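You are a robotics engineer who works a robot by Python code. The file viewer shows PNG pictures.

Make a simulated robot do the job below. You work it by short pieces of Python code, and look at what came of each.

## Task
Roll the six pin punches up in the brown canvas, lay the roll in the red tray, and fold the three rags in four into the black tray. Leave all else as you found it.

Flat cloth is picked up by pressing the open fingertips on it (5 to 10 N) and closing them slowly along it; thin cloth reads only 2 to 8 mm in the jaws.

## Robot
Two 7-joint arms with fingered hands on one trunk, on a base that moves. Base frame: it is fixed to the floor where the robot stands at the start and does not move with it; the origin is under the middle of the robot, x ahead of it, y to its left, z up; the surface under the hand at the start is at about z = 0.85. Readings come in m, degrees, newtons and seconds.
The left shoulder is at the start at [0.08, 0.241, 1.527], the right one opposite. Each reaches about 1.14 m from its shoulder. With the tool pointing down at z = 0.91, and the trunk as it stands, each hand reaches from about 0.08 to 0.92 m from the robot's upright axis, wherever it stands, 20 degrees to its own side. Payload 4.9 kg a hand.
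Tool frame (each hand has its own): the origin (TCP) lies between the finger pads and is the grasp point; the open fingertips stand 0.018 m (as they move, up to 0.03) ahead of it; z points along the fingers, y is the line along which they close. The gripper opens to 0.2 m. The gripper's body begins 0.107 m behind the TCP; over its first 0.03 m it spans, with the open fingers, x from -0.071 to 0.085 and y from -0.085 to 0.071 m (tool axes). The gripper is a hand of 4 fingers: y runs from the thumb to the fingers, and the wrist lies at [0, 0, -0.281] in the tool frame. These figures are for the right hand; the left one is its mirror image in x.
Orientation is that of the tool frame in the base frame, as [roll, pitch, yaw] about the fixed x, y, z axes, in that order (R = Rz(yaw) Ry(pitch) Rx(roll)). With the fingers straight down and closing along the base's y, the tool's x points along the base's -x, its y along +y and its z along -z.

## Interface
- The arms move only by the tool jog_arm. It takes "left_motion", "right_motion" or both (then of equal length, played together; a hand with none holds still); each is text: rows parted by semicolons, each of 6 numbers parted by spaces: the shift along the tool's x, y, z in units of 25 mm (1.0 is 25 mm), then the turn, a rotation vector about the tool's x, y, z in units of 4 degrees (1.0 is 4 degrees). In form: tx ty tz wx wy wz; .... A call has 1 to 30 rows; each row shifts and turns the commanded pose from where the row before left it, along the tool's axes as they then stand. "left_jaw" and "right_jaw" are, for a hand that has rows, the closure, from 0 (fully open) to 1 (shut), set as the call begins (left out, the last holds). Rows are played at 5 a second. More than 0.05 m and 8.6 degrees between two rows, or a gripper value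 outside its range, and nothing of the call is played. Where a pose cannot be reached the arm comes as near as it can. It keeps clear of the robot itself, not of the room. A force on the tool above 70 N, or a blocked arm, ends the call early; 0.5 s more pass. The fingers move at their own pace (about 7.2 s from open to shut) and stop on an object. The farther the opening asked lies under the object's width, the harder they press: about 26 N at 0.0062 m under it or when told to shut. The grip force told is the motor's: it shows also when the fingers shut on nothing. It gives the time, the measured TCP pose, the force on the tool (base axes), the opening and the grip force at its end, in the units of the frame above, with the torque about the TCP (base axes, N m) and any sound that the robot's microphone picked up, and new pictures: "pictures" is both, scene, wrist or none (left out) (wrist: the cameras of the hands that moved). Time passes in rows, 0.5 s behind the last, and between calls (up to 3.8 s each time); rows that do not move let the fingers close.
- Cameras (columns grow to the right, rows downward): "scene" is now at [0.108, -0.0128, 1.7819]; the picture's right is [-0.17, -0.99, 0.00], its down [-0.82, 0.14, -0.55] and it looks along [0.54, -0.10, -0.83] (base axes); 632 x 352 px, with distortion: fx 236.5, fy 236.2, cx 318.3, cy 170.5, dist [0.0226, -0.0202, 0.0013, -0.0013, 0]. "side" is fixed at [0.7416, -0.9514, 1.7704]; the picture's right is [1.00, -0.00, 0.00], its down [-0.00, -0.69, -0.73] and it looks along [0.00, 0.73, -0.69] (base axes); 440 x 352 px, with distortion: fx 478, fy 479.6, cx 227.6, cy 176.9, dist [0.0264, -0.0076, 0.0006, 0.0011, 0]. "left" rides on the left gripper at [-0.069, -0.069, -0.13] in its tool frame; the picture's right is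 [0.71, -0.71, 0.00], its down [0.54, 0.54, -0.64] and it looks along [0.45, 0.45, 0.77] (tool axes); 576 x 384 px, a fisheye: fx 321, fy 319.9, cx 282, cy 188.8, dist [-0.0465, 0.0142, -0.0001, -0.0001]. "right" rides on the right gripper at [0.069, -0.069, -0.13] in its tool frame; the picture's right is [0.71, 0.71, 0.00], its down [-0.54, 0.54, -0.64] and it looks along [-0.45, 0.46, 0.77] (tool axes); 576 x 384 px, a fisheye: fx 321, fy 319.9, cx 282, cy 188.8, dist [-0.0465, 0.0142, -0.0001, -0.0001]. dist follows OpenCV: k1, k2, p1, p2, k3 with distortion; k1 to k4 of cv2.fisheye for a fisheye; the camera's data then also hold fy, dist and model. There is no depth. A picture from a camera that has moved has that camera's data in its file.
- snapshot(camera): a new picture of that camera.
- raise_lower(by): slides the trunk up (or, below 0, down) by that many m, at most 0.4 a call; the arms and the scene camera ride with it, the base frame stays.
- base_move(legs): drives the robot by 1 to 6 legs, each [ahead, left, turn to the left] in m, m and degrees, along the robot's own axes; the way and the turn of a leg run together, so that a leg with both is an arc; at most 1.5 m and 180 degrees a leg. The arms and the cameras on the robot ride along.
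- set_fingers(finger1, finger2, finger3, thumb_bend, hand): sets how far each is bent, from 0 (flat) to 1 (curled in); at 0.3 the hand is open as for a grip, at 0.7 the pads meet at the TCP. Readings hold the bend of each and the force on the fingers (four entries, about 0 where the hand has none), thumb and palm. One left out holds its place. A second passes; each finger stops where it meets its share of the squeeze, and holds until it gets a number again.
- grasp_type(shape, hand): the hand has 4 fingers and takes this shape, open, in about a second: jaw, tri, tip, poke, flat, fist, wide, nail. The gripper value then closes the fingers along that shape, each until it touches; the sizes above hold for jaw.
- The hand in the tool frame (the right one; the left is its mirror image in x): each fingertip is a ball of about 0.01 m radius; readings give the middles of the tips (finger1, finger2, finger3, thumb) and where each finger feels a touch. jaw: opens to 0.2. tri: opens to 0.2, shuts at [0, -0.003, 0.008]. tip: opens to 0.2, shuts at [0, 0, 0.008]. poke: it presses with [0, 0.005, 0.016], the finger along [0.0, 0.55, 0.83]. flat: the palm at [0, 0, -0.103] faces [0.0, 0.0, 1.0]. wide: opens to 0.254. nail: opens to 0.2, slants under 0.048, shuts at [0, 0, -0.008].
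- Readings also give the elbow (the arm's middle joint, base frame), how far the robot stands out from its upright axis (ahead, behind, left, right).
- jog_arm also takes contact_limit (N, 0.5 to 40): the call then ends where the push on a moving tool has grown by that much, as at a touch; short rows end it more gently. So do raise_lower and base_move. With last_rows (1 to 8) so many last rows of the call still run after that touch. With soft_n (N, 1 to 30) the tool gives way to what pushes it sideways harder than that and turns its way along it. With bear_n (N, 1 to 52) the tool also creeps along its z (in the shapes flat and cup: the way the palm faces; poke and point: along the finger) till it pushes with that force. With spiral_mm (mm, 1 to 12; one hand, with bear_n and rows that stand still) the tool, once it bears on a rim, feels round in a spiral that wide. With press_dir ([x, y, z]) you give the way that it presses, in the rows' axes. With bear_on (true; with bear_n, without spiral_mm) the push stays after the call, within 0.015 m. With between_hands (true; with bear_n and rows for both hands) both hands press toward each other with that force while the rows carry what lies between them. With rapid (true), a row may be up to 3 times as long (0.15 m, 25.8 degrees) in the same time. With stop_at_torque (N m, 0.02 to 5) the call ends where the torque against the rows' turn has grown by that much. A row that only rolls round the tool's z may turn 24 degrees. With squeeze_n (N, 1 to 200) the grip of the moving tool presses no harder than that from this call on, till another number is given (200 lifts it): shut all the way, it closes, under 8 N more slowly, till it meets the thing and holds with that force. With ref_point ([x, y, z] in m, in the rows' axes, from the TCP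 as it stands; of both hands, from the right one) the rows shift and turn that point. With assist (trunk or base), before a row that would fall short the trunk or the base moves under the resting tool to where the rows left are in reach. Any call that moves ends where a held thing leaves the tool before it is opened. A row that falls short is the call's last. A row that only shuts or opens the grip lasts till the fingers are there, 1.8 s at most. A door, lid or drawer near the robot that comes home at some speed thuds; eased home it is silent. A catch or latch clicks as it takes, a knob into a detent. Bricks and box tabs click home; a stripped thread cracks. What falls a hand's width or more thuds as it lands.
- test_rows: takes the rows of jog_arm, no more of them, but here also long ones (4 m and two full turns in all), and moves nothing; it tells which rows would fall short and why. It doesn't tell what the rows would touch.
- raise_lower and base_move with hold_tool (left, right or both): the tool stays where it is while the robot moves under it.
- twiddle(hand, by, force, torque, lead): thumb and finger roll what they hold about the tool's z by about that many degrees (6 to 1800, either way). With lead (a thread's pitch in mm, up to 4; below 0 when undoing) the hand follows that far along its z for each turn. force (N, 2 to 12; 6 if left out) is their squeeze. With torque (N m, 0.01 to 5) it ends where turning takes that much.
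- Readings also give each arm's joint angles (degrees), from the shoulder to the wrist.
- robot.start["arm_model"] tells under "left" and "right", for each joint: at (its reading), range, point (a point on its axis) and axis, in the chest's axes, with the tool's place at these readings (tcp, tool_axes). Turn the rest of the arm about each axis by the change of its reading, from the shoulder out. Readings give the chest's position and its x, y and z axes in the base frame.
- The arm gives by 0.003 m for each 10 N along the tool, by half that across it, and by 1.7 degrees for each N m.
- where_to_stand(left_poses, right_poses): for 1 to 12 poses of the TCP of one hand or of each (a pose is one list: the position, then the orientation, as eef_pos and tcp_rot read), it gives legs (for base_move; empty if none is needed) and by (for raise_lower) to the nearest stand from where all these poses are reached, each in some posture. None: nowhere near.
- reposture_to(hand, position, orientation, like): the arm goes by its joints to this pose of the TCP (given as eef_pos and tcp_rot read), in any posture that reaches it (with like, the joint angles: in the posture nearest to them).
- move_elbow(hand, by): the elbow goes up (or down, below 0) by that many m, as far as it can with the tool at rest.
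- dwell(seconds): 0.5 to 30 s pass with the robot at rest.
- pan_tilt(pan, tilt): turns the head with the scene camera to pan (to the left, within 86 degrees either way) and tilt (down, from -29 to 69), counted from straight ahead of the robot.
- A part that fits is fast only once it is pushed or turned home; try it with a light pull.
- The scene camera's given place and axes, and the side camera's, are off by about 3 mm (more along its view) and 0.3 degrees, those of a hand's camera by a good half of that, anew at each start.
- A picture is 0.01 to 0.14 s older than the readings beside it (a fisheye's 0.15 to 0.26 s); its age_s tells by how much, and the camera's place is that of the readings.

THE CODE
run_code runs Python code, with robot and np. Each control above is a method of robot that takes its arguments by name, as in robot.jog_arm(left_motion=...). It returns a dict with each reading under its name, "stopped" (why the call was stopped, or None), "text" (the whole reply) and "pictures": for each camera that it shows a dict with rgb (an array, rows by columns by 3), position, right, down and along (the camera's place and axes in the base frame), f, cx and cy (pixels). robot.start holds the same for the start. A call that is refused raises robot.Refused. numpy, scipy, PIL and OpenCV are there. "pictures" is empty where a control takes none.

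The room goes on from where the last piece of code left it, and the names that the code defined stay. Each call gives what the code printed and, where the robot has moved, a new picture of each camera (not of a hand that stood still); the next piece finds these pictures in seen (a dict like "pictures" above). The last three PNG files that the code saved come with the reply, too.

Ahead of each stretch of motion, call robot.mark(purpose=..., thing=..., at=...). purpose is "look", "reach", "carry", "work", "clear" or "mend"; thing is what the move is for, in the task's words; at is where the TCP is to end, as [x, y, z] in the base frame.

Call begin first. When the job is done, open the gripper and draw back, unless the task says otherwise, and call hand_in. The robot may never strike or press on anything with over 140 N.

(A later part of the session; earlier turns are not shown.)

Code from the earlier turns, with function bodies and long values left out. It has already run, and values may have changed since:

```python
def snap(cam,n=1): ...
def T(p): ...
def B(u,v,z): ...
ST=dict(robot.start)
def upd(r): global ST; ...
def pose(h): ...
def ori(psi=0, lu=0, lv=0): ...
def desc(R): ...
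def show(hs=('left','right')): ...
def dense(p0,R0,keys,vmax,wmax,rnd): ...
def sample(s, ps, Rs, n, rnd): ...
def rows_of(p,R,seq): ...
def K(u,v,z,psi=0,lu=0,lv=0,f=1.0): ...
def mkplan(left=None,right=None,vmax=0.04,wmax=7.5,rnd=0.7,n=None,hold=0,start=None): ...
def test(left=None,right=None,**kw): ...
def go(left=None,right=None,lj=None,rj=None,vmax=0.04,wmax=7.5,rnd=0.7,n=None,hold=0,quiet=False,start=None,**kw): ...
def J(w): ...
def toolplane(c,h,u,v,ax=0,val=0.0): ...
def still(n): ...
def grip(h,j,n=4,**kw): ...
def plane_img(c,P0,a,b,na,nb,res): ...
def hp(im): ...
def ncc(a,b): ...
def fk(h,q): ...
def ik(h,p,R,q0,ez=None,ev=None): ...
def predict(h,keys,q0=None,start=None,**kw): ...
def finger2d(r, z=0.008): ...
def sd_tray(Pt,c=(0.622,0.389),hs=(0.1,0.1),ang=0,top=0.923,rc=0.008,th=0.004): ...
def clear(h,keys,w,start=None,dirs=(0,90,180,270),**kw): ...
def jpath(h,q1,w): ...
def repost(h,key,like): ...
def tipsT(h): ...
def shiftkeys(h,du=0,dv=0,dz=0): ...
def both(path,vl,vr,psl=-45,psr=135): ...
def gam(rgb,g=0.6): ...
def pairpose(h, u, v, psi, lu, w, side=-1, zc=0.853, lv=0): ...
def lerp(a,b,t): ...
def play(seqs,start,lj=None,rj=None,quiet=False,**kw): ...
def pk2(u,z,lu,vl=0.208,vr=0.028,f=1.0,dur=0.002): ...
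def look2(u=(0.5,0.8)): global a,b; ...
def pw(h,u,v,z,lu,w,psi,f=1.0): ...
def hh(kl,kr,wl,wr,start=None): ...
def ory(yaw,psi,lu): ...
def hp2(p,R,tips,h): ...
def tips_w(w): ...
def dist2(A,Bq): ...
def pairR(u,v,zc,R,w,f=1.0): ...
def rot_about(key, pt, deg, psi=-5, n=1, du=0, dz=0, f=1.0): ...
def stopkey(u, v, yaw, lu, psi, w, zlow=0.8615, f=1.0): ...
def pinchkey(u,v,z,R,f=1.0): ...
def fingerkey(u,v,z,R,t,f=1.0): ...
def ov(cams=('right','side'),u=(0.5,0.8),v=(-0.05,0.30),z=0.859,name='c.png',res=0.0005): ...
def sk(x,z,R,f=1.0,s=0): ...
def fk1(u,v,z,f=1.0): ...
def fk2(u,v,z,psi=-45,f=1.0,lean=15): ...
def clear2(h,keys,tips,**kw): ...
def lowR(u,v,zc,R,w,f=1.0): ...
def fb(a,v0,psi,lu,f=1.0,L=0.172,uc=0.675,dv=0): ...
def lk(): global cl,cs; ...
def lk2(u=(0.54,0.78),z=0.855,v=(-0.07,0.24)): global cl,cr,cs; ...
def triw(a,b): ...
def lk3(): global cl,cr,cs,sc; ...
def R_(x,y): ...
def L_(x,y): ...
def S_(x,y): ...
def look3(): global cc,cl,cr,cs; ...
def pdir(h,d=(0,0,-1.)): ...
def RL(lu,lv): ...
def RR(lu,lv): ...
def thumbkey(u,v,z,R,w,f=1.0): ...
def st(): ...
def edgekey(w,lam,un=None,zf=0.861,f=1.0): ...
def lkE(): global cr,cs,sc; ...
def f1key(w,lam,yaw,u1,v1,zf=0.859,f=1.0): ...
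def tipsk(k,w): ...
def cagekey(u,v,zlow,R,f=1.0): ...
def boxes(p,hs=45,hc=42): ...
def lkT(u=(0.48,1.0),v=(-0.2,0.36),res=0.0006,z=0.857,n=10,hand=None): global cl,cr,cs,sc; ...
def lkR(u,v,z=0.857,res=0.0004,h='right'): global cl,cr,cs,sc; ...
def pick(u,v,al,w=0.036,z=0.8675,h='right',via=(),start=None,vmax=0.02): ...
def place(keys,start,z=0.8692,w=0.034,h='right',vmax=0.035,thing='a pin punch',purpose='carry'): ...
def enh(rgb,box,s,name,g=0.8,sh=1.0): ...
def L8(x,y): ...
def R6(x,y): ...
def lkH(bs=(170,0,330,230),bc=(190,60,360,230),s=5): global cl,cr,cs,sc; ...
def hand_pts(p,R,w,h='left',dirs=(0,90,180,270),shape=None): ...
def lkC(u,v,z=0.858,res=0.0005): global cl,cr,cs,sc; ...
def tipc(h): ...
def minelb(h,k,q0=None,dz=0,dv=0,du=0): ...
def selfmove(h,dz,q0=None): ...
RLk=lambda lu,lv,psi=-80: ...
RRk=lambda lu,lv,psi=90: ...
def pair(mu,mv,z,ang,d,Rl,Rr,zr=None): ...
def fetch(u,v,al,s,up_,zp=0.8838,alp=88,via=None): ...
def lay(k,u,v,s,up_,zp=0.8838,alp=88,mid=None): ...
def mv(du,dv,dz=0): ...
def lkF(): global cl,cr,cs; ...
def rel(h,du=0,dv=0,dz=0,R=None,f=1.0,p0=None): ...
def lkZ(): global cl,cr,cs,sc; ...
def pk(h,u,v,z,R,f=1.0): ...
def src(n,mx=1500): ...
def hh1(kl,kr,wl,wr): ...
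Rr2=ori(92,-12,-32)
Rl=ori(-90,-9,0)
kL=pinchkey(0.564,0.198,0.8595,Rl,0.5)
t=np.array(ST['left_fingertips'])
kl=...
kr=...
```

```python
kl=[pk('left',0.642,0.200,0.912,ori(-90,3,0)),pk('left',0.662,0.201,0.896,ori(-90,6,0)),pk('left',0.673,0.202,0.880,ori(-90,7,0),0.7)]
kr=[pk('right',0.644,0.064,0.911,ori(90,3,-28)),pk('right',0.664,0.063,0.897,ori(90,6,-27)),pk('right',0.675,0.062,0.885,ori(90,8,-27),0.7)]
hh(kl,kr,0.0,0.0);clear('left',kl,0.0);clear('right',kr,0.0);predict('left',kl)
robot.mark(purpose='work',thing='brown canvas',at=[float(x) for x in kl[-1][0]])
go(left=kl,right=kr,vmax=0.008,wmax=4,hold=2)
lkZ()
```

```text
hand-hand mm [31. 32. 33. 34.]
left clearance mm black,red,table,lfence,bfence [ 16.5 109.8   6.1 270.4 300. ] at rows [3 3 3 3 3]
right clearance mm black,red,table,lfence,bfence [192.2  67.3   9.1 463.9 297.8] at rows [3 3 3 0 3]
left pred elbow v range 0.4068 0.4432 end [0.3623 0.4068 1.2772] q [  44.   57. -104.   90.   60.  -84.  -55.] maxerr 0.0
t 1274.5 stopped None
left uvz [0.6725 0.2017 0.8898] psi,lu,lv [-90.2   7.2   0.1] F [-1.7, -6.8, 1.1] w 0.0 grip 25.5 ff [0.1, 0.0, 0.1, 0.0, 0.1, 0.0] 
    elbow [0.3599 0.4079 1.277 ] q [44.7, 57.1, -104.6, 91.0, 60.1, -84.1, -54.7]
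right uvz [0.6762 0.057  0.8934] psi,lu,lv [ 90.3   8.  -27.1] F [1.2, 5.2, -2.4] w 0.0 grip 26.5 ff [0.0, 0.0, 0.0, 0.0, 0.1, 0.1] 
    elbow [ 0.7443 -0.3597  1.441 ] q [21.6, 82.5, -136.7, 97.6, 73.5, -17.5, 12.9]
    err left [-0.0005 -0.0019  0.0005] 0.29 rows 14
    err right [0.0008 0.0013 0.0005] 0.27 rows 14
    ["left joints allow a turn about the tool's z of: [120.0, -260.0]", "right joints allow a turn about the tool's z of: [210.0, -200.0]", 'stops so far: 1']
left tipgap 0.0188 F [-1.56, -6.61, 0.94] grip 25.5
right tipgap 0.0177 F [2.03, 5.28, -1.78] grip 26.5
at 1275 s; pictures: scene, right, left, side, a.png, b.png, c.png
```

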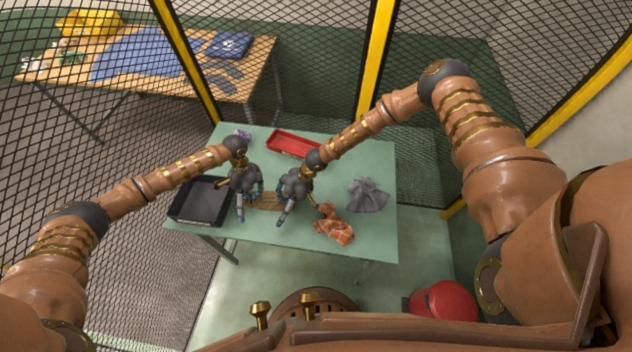

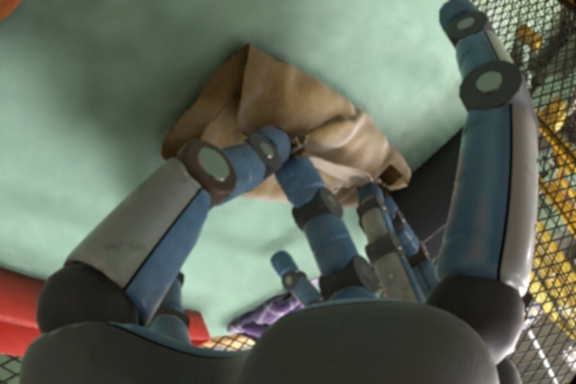

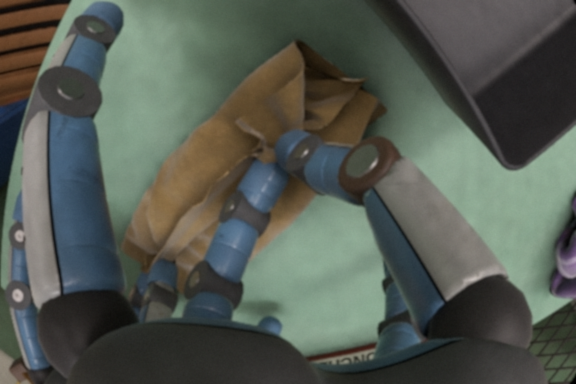

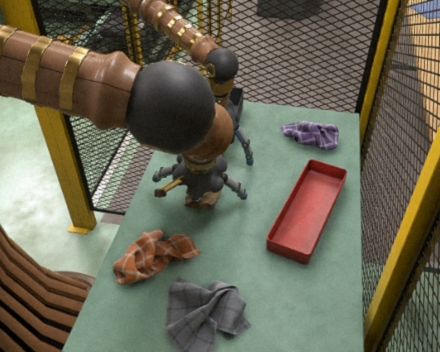

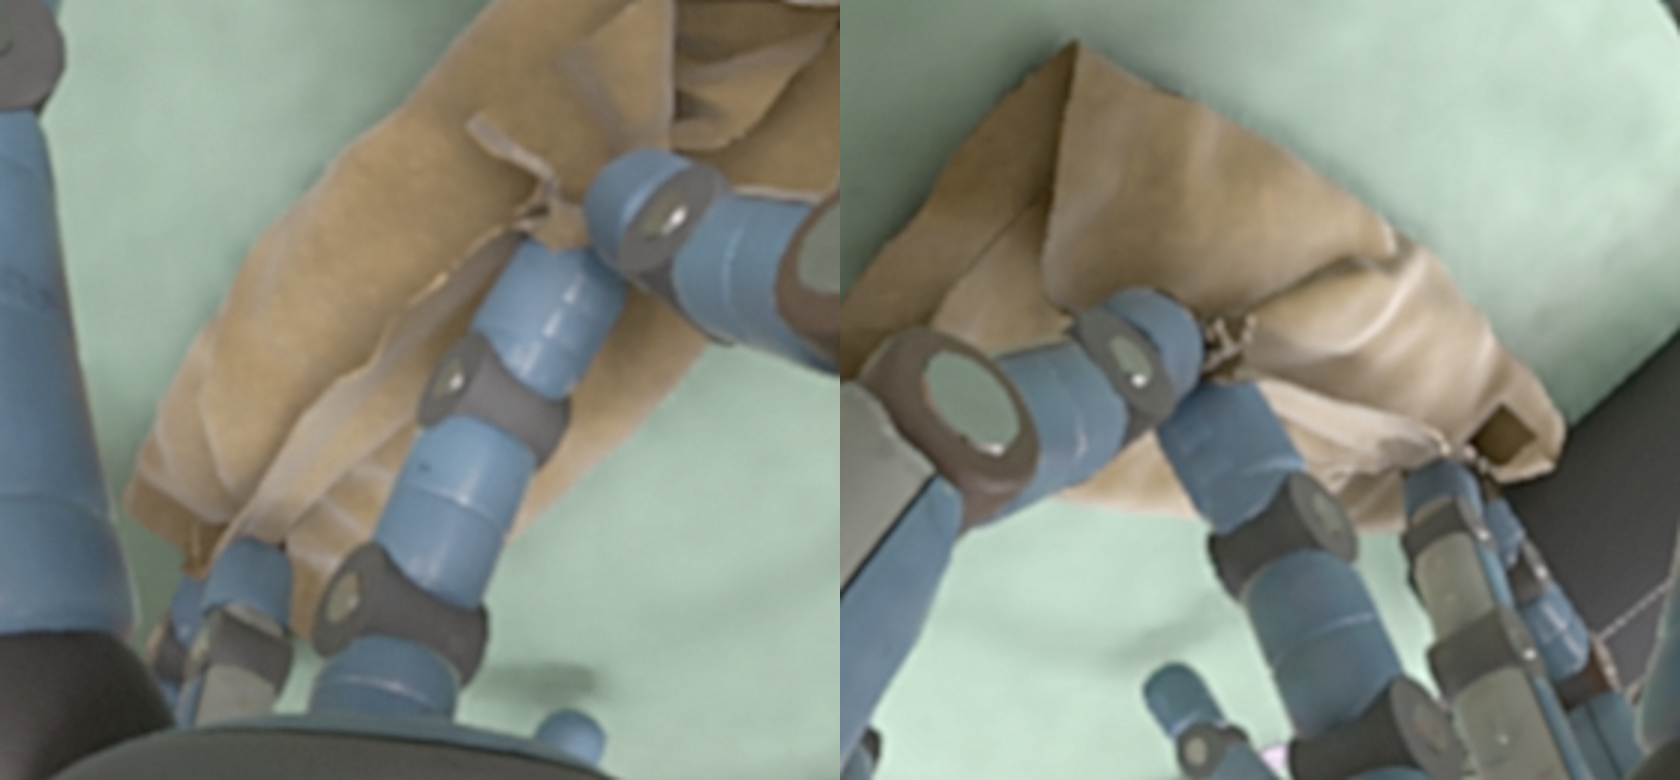

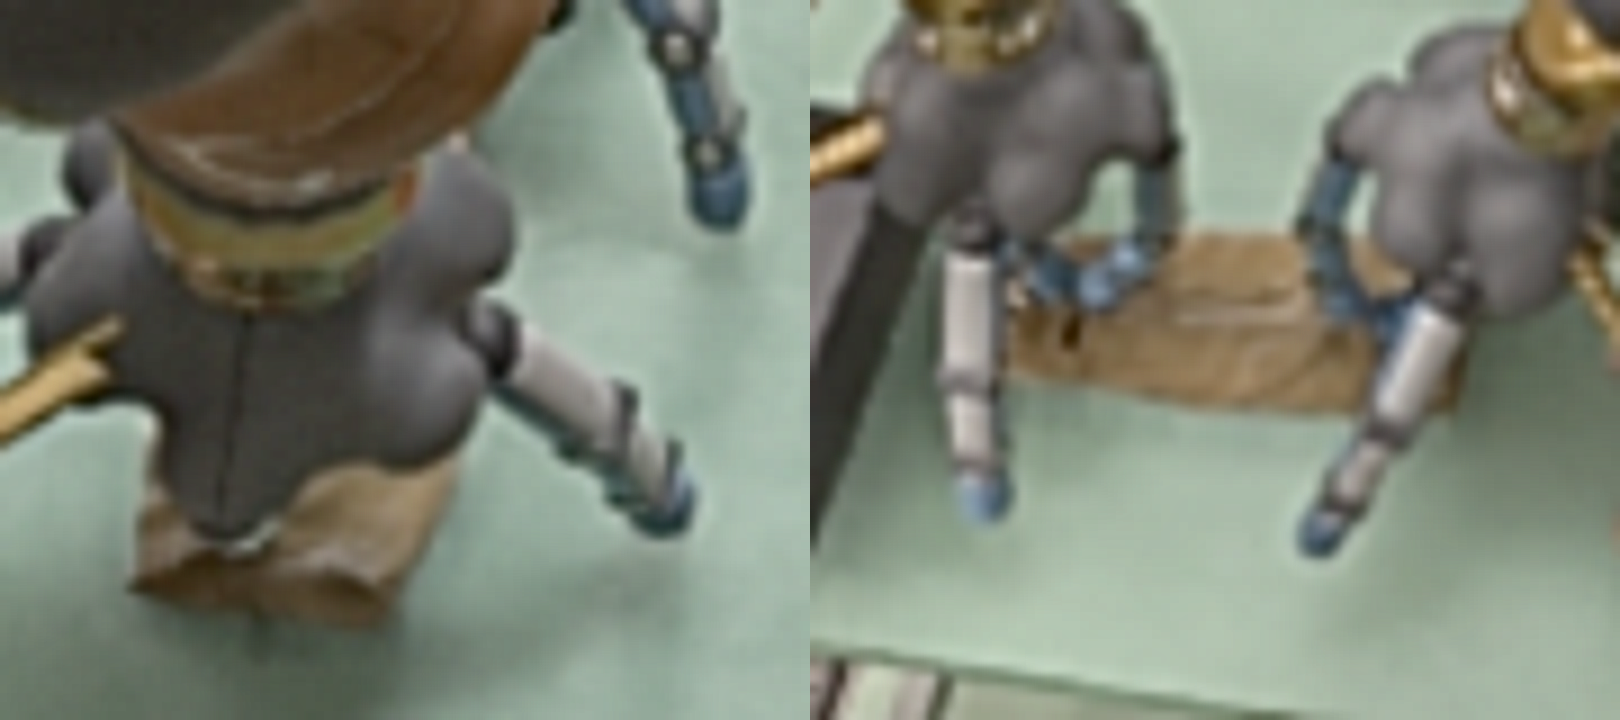

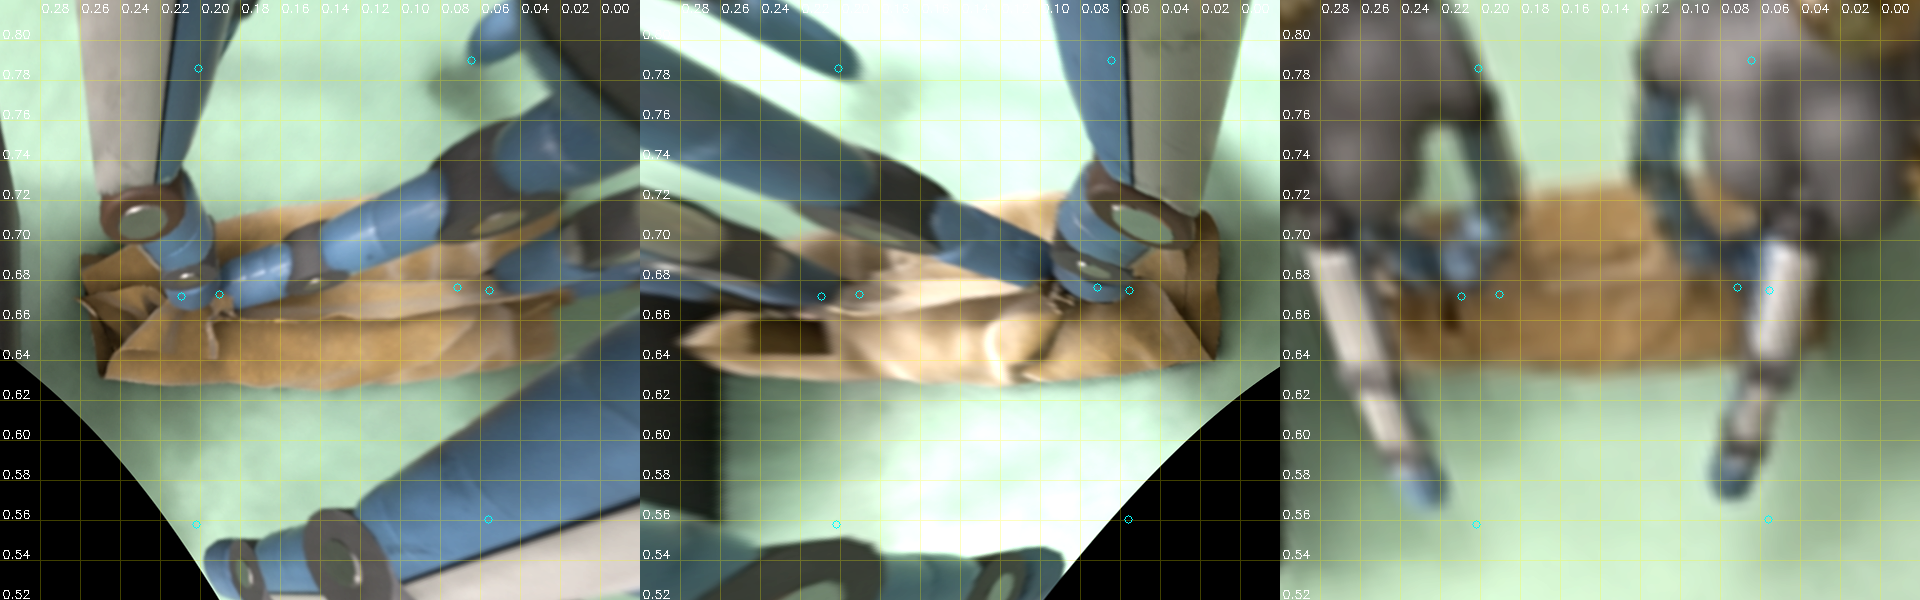

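```python
kl=[pk('left',0.660,0.199,0.897,ori(-92,5,0)),pk('left',0.630,0.199,0.911,ori(-96,3,0)),pk('left',0.600,0.199,0.905,ori(-101,2,0)),pk('left',0.584,0.199,0.894,ori(-104,2,0),0.7)]
kr=[pk('right',0.662,0.066,0.899,ori(92,5,-27)),pk('right',0.632,0.066,0.911,ori(96,3,-27)),pk('right',0.604,0.066,0.905,ori(101,3,-27)),pk('right',0.588,0.066,0.894,ori(104,3,-27),0.7)]
hh(kl,kr,0.0,0.0);clear('left',kl,0.0);clear('right',kr,0.0);predict('left',kl)
for h,k in (('left',kl[-1]),('right',kr[-1])):
    print(h,np.round([T(k[0]+k[1].apply(t)) for t in ST[h+'_fingertips']],4).tolist())
print([ (r,np.round(finger2d(r)[-1],4)) for r in (0.13,0.117,0.10,0.085,0.06,0.045,0.03,0.01)])
```

```text
hand-hand mm [29. 28. 28. 30. 31.]
left clearance mm black,red,table,lfence,bfence [ 22.7 117.   16.8 258.5 309.2] at rows [0 0 0 4 0]
right clearance mm black,red,table,lfence,bfence [188.6  76.6  20.6 461.6 306. ] at rows [4 0 0 1 0]
left pred elbow v range 0.4147 0.4554 end [0.2829 0.4554 1.2883] q [  58.   60. -116.  109.   54.  -80.  -60.] maxerr 0.0
left [[0.4723, 0.2283, 0.9005], [0.5821, 0.1898, 0.8945], [0.6949, 0.1727, 0.894], [0.5859, 0.2082, 0.8935]]
right [[0.4746, 0.0362, 0.89], [0.5866, 0.0739, 0.8978], [0.7003, 0.0892, 0.9025], [0.5894, 0.0581, 0.8902]]
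[(0.13, array([0.13 , 0.008])), (0.117, array([0.117, 0.008])), (0.1, array([0.1  , 0.008])), (0.085, array([0.085, 0.008])), (0.06, array([0.06 , 0.008])), (0.045, array([0.045, 0.008])), (0.03, array([0.03 , 0.008])), (0.01, array([0.01 , 0.008]))]
at 1275 s; pictures: none, as the robot has not moved
```

```python
robot.mark(purpose='mend',thing='brown canvas',at=[float(x) for x in kl[-1][0]])
go(left=kl,right=kr,vmax=0.012,wmax=4,hold=2)
lkZ()
```

```text
t 1277.4 stopped None
left uvz [0.5836 0.2011 0.9029] psi,lu,lv [-103.7    2.    -0.2] F [-0.9, -6.1, 0.1] w 0.0 grip 26.2 ff [0.0, 0.0, 0.0, 0.0, 0.0, 0.0] 
    elbow [0.2793 0.4543 1.286 ] q [58.4, 59.5, -116.0, 109.9, 53.0, -81.0, -59.6]
right uvz [0.5871 0.0593 0.9016] psi,lu,lv [103.7   3.  -26.8] F [3.3, 4.8, -1.7] w 0.0 grip 26.0 ff [0.0, 0.0, 0.0, 0.0, 0.0, 0.0] 
    elbow [ 0.7246 -0.3968  1.375 ] q [27.2, 73.3, -130.9, 110.6, 40.1, -36.4, 23.9]
    err left [-0.      0.0002 -0.0003] 0.36 rows 14
    err right [-0.001  -0.0003 -0.0002] 0.37 rows 14
    ["left joints allow a turn about the tool's z of: [130.0, -280.0]", "right joints allow a turn about the tool's z of: [220.0, -240.0]", 'stops so far: 1']
left tipgap 0.0175 F [-1.1, -6.07, -0.07] grip 26.2
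right tipgap 0.0177 F [3.21, 4.84, -2.04] grip 26.0
at 1277 s; pictures: scene, right, left, side, a.png, b.png, c.png
```

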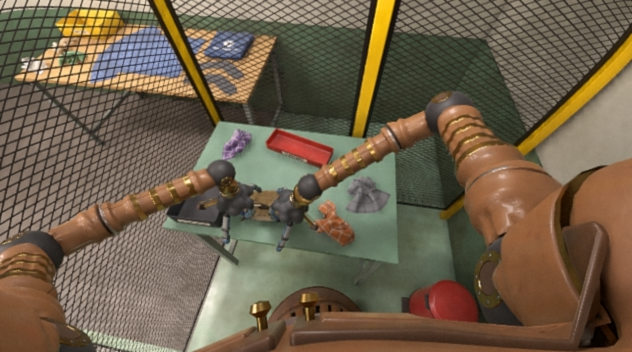

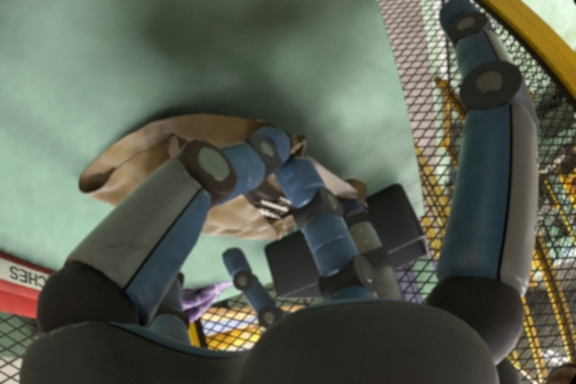

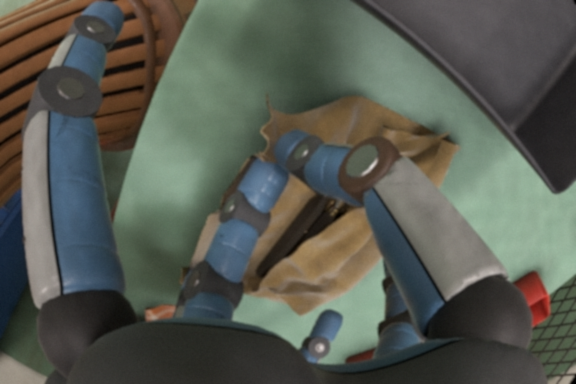

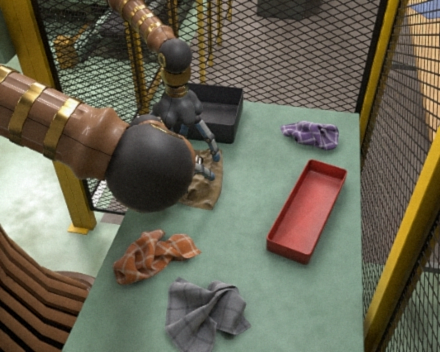

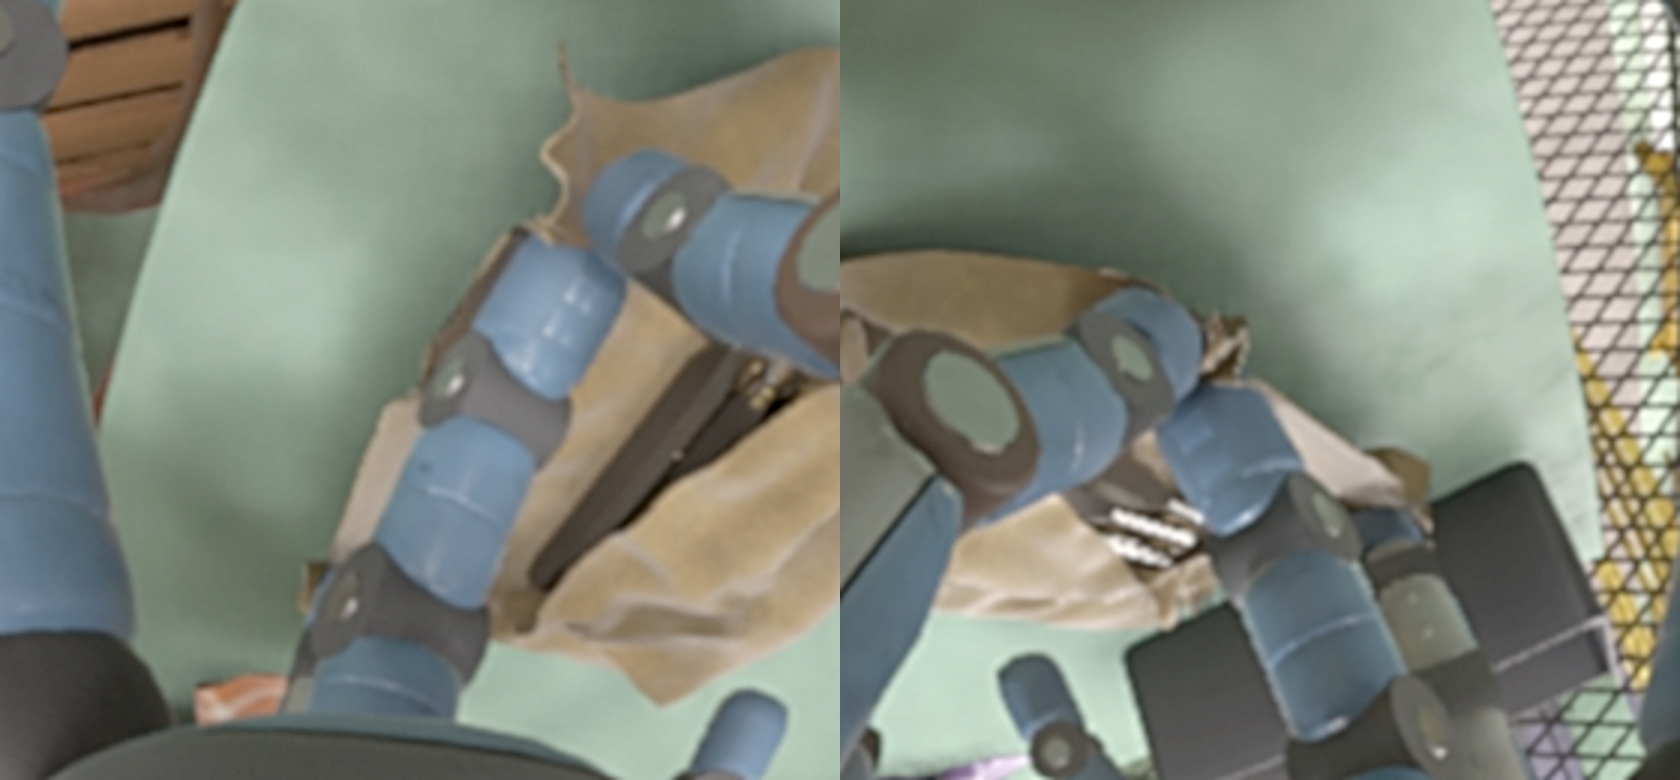

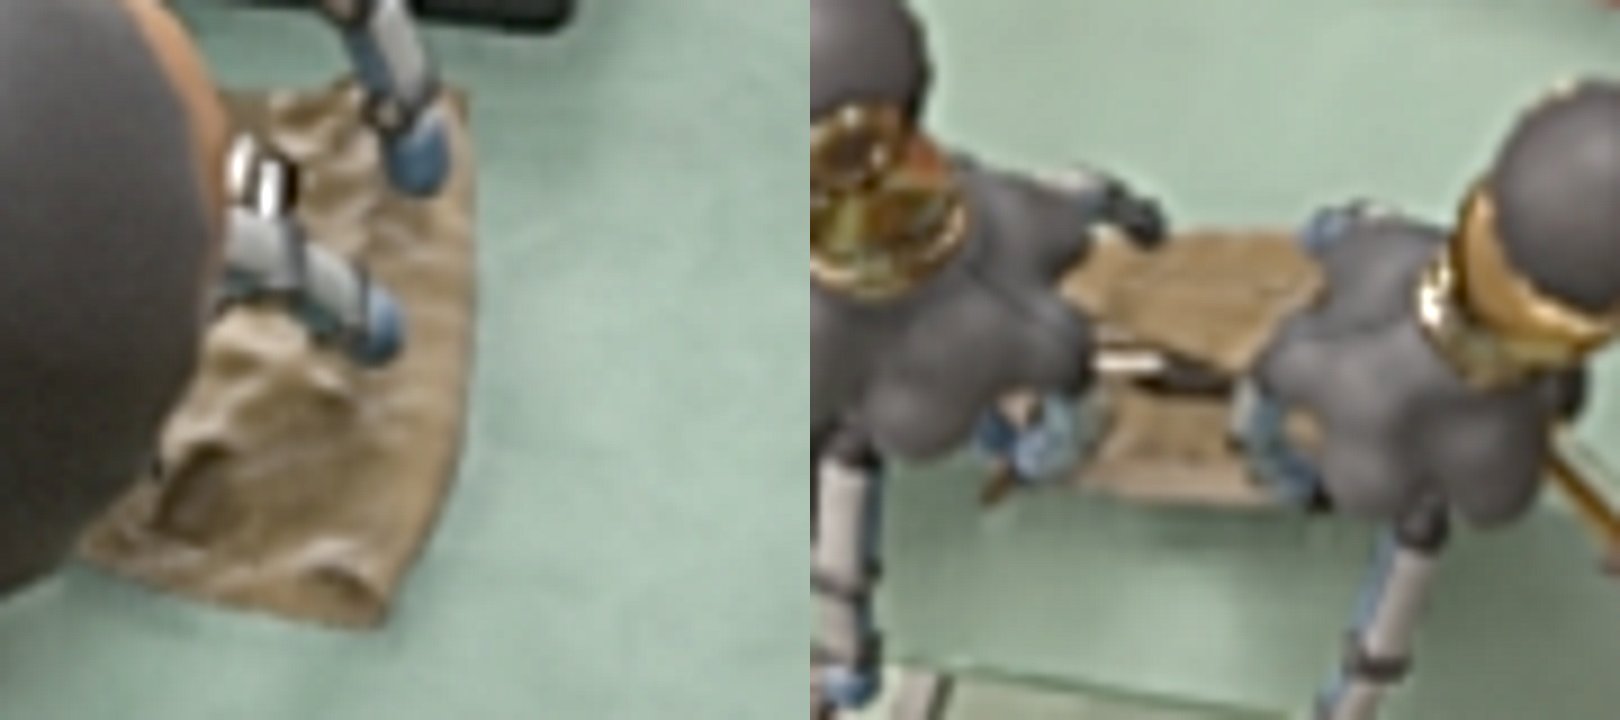

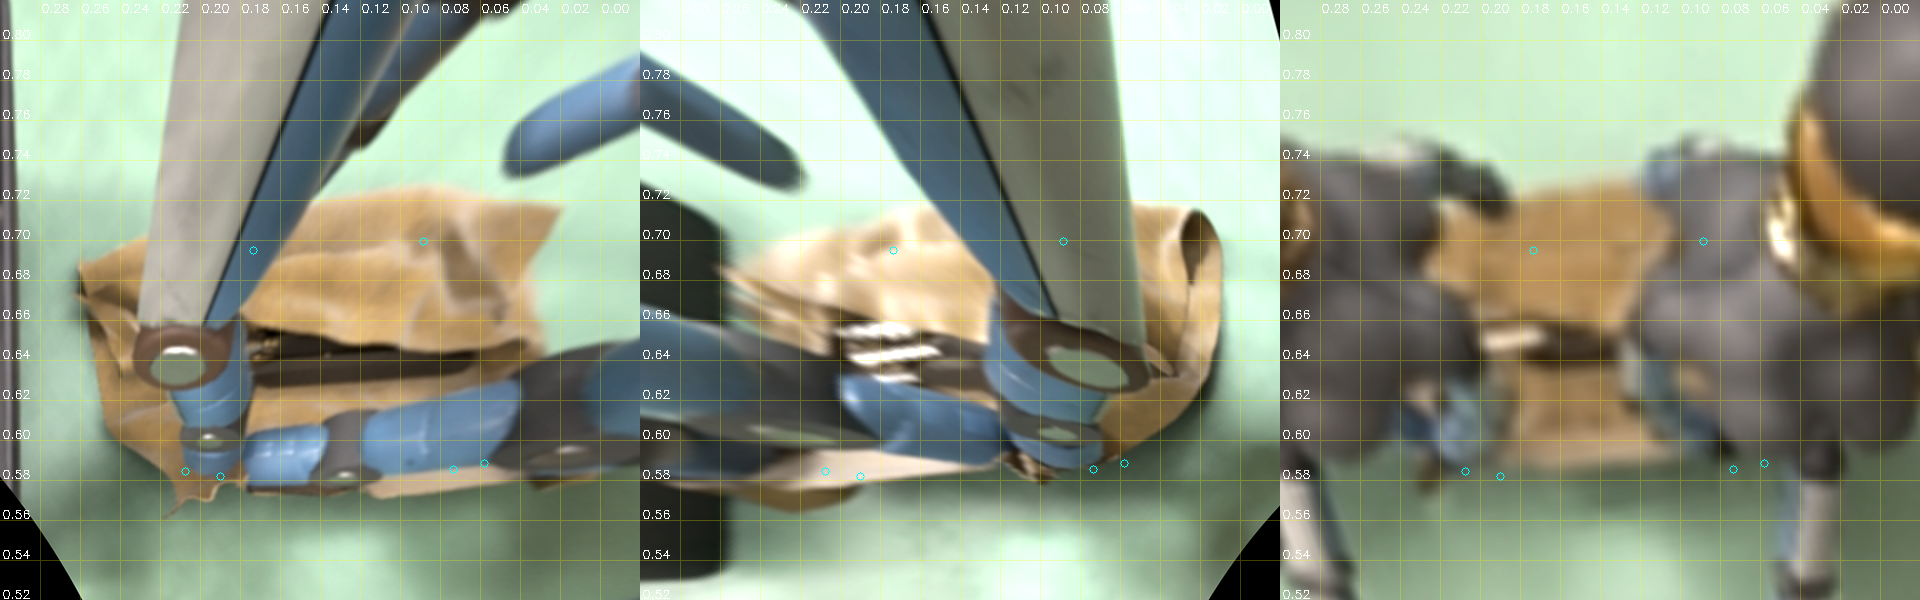

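```python
cl=snap('left',16);cr=snap('right',16);cs=snap('side',30)
_=enh(cl['rgb'],(235,175,405,325),7,'a.png',0.9,1.5)
_=enh(cr['rgb'],(190,165,330,255),8,'b.png',1.0,1.5)
_=enh(cs['rgb'],(176,142,230,215),15,'c.png',0.9,1.2)
```

```text
at 1277 s; pictures: a.png, b.png, c.png
```

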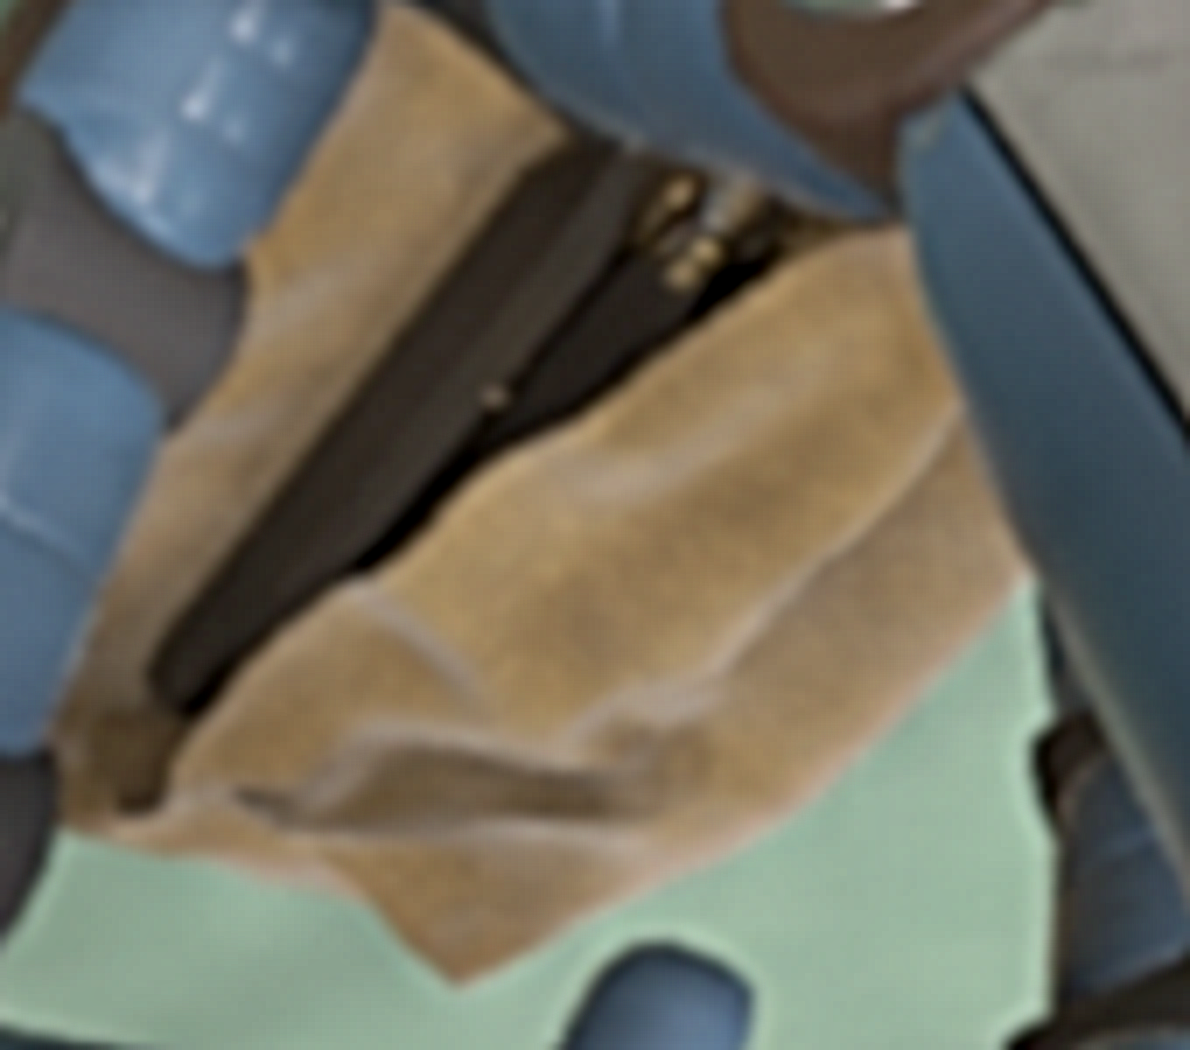

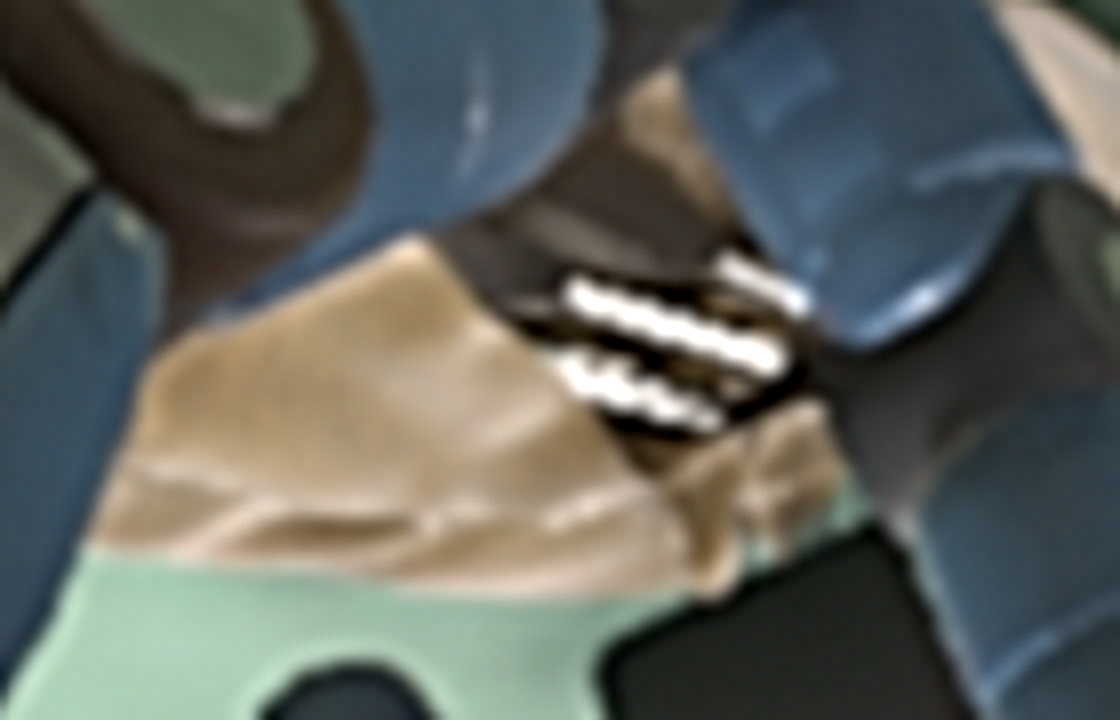

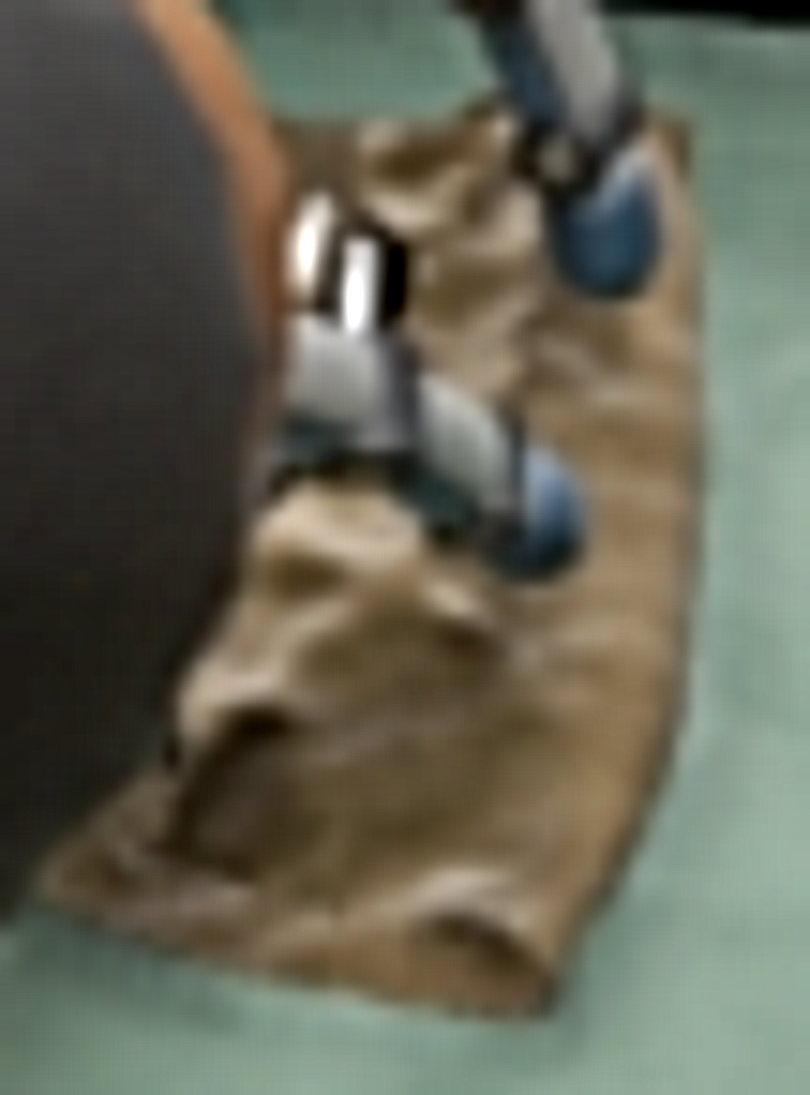

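```python
kl=[pk('left',0.594,0.196,0.893,ori(-104,2,0)),pk('left',0.594,0.196,0.877,ori(-104,1,0),0.6)]
kr=[pk('right',0.596,0.069,0.894,ori(105,5,-27)),pk('right',0.596,0.069,0.880,ori(105,8,-27),0.6)]
hh(kl,kr,0.0,0.0);clear('left',kl,0.0)
for h,k in (('left',kl[-1]),('right',kr[-1])):
    print(h,np.round([T(k[0]+k[1].apply(t)) for t in ST[h+'_fingertips']],4).tolist())
robot.mark(purpose='mend',thing='brown canvas',at=[float(x) for x in kl[-1][0]])
go(left=kl,right=kr,vmax=0.008,wmax=4,hold=1)
r=upd(robot.set_fingers(finger3=0.59,hand='right'));show(('right',));print(ST['right_bend'],np.round(tipsT('right'),4).tolist())
lkZ()
```

```text
hand-hand mm [28. 26. 26.]
left clearance mm black,red,table,lfence,bfence [ 22.1 179.3  14.7 259.9 383.6] at rows [2 2 2 0 2]
left [[0.4828, 0.2259, 0.881], [0.5927, 0.1874, 0.8769], [0.7054, 0.1703, 0.8784], [0.5953, 0.2046, 0.8771]]
right [[0.4838, 0.0352, 0.8845], [0.5947, 0.0768, 0.8839], [0.7077, 0.0962, 0.88], [0.5973, 0.0612, 0.8761]]
t 1279.3 stopped None
left uvz [0.5941 0.2003 0.8854] psi,lu,lv [-1.043e+02  9.000e-01  1.000e-01] F [-1.0, -2.9, 0.0] w 0.0 grip 11.6 ff [0.0, 0.1, 0.0, 0.0, 0.0, 0.0] 
    elbow [0.2825 0.4477 1.279 ] q [57.7, 58.4, -116.4, 107.2, 51.7, -78.6, -61.1]
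right uvz [0.5973 0.062  0.8879] psi,lu,lv [105.1   7.7 -27.1] F [0.8, 1.3, -2.1] w 0.0 grip 11.6 ff [0.1, 0.1, 0.1, 0.1, 0.0, 0.0] 
    elbow [ 0.7343 -0.3717  1.4   ] q [23.5, 76.9, -134.3, 105.4, 49.6, -26.0, 18.6]
    err left [ 0.      0.0019 -0.0003] 0.31 rows 8
    err right [ 0.0004 -0.0006  0.0001] 0.31 rows 8
    ["left joints allow a turn about the tool's z of: [130.0, -280.0]", "right joints allow a turn about the tool's z of: [220.0, -230.0]", 'stops so far: 1']
t 1280.6 stopped None
right uvz [0.5981 0.0622 0.8886] psi,lu,lv [105.1   7.6 -27.2] F [2.9, 0.5, 0.1] w 0.1007 grip 0.5 ff [0.0, 0.0, 2.1, 0.1, 0.0, 0.1] 
    elbow [ 0.7335 -0.3729  1.399 ] q [23.6, 76.8, -134.1, 105.5, 49.1, -26.3, 18.7]
[0.26, 0.69, 0.44, 0.7] [[0.4851, 0.0348, 0.8823], [0.5959, 0.0765, 0.8847], [0.6648, 0.0885, 0.8744], [0.5986, 0.0609, 0.8769]]
left tipgap 0.0194 F [-1.04, -2.74, 0.09] grip 11.8
right tipgap 0.0177 F [1.07, 1.03, -1.75] grip 0.5
at 1298 s; pictures: scene, right, left, side, a.png, b.png, c.png
```

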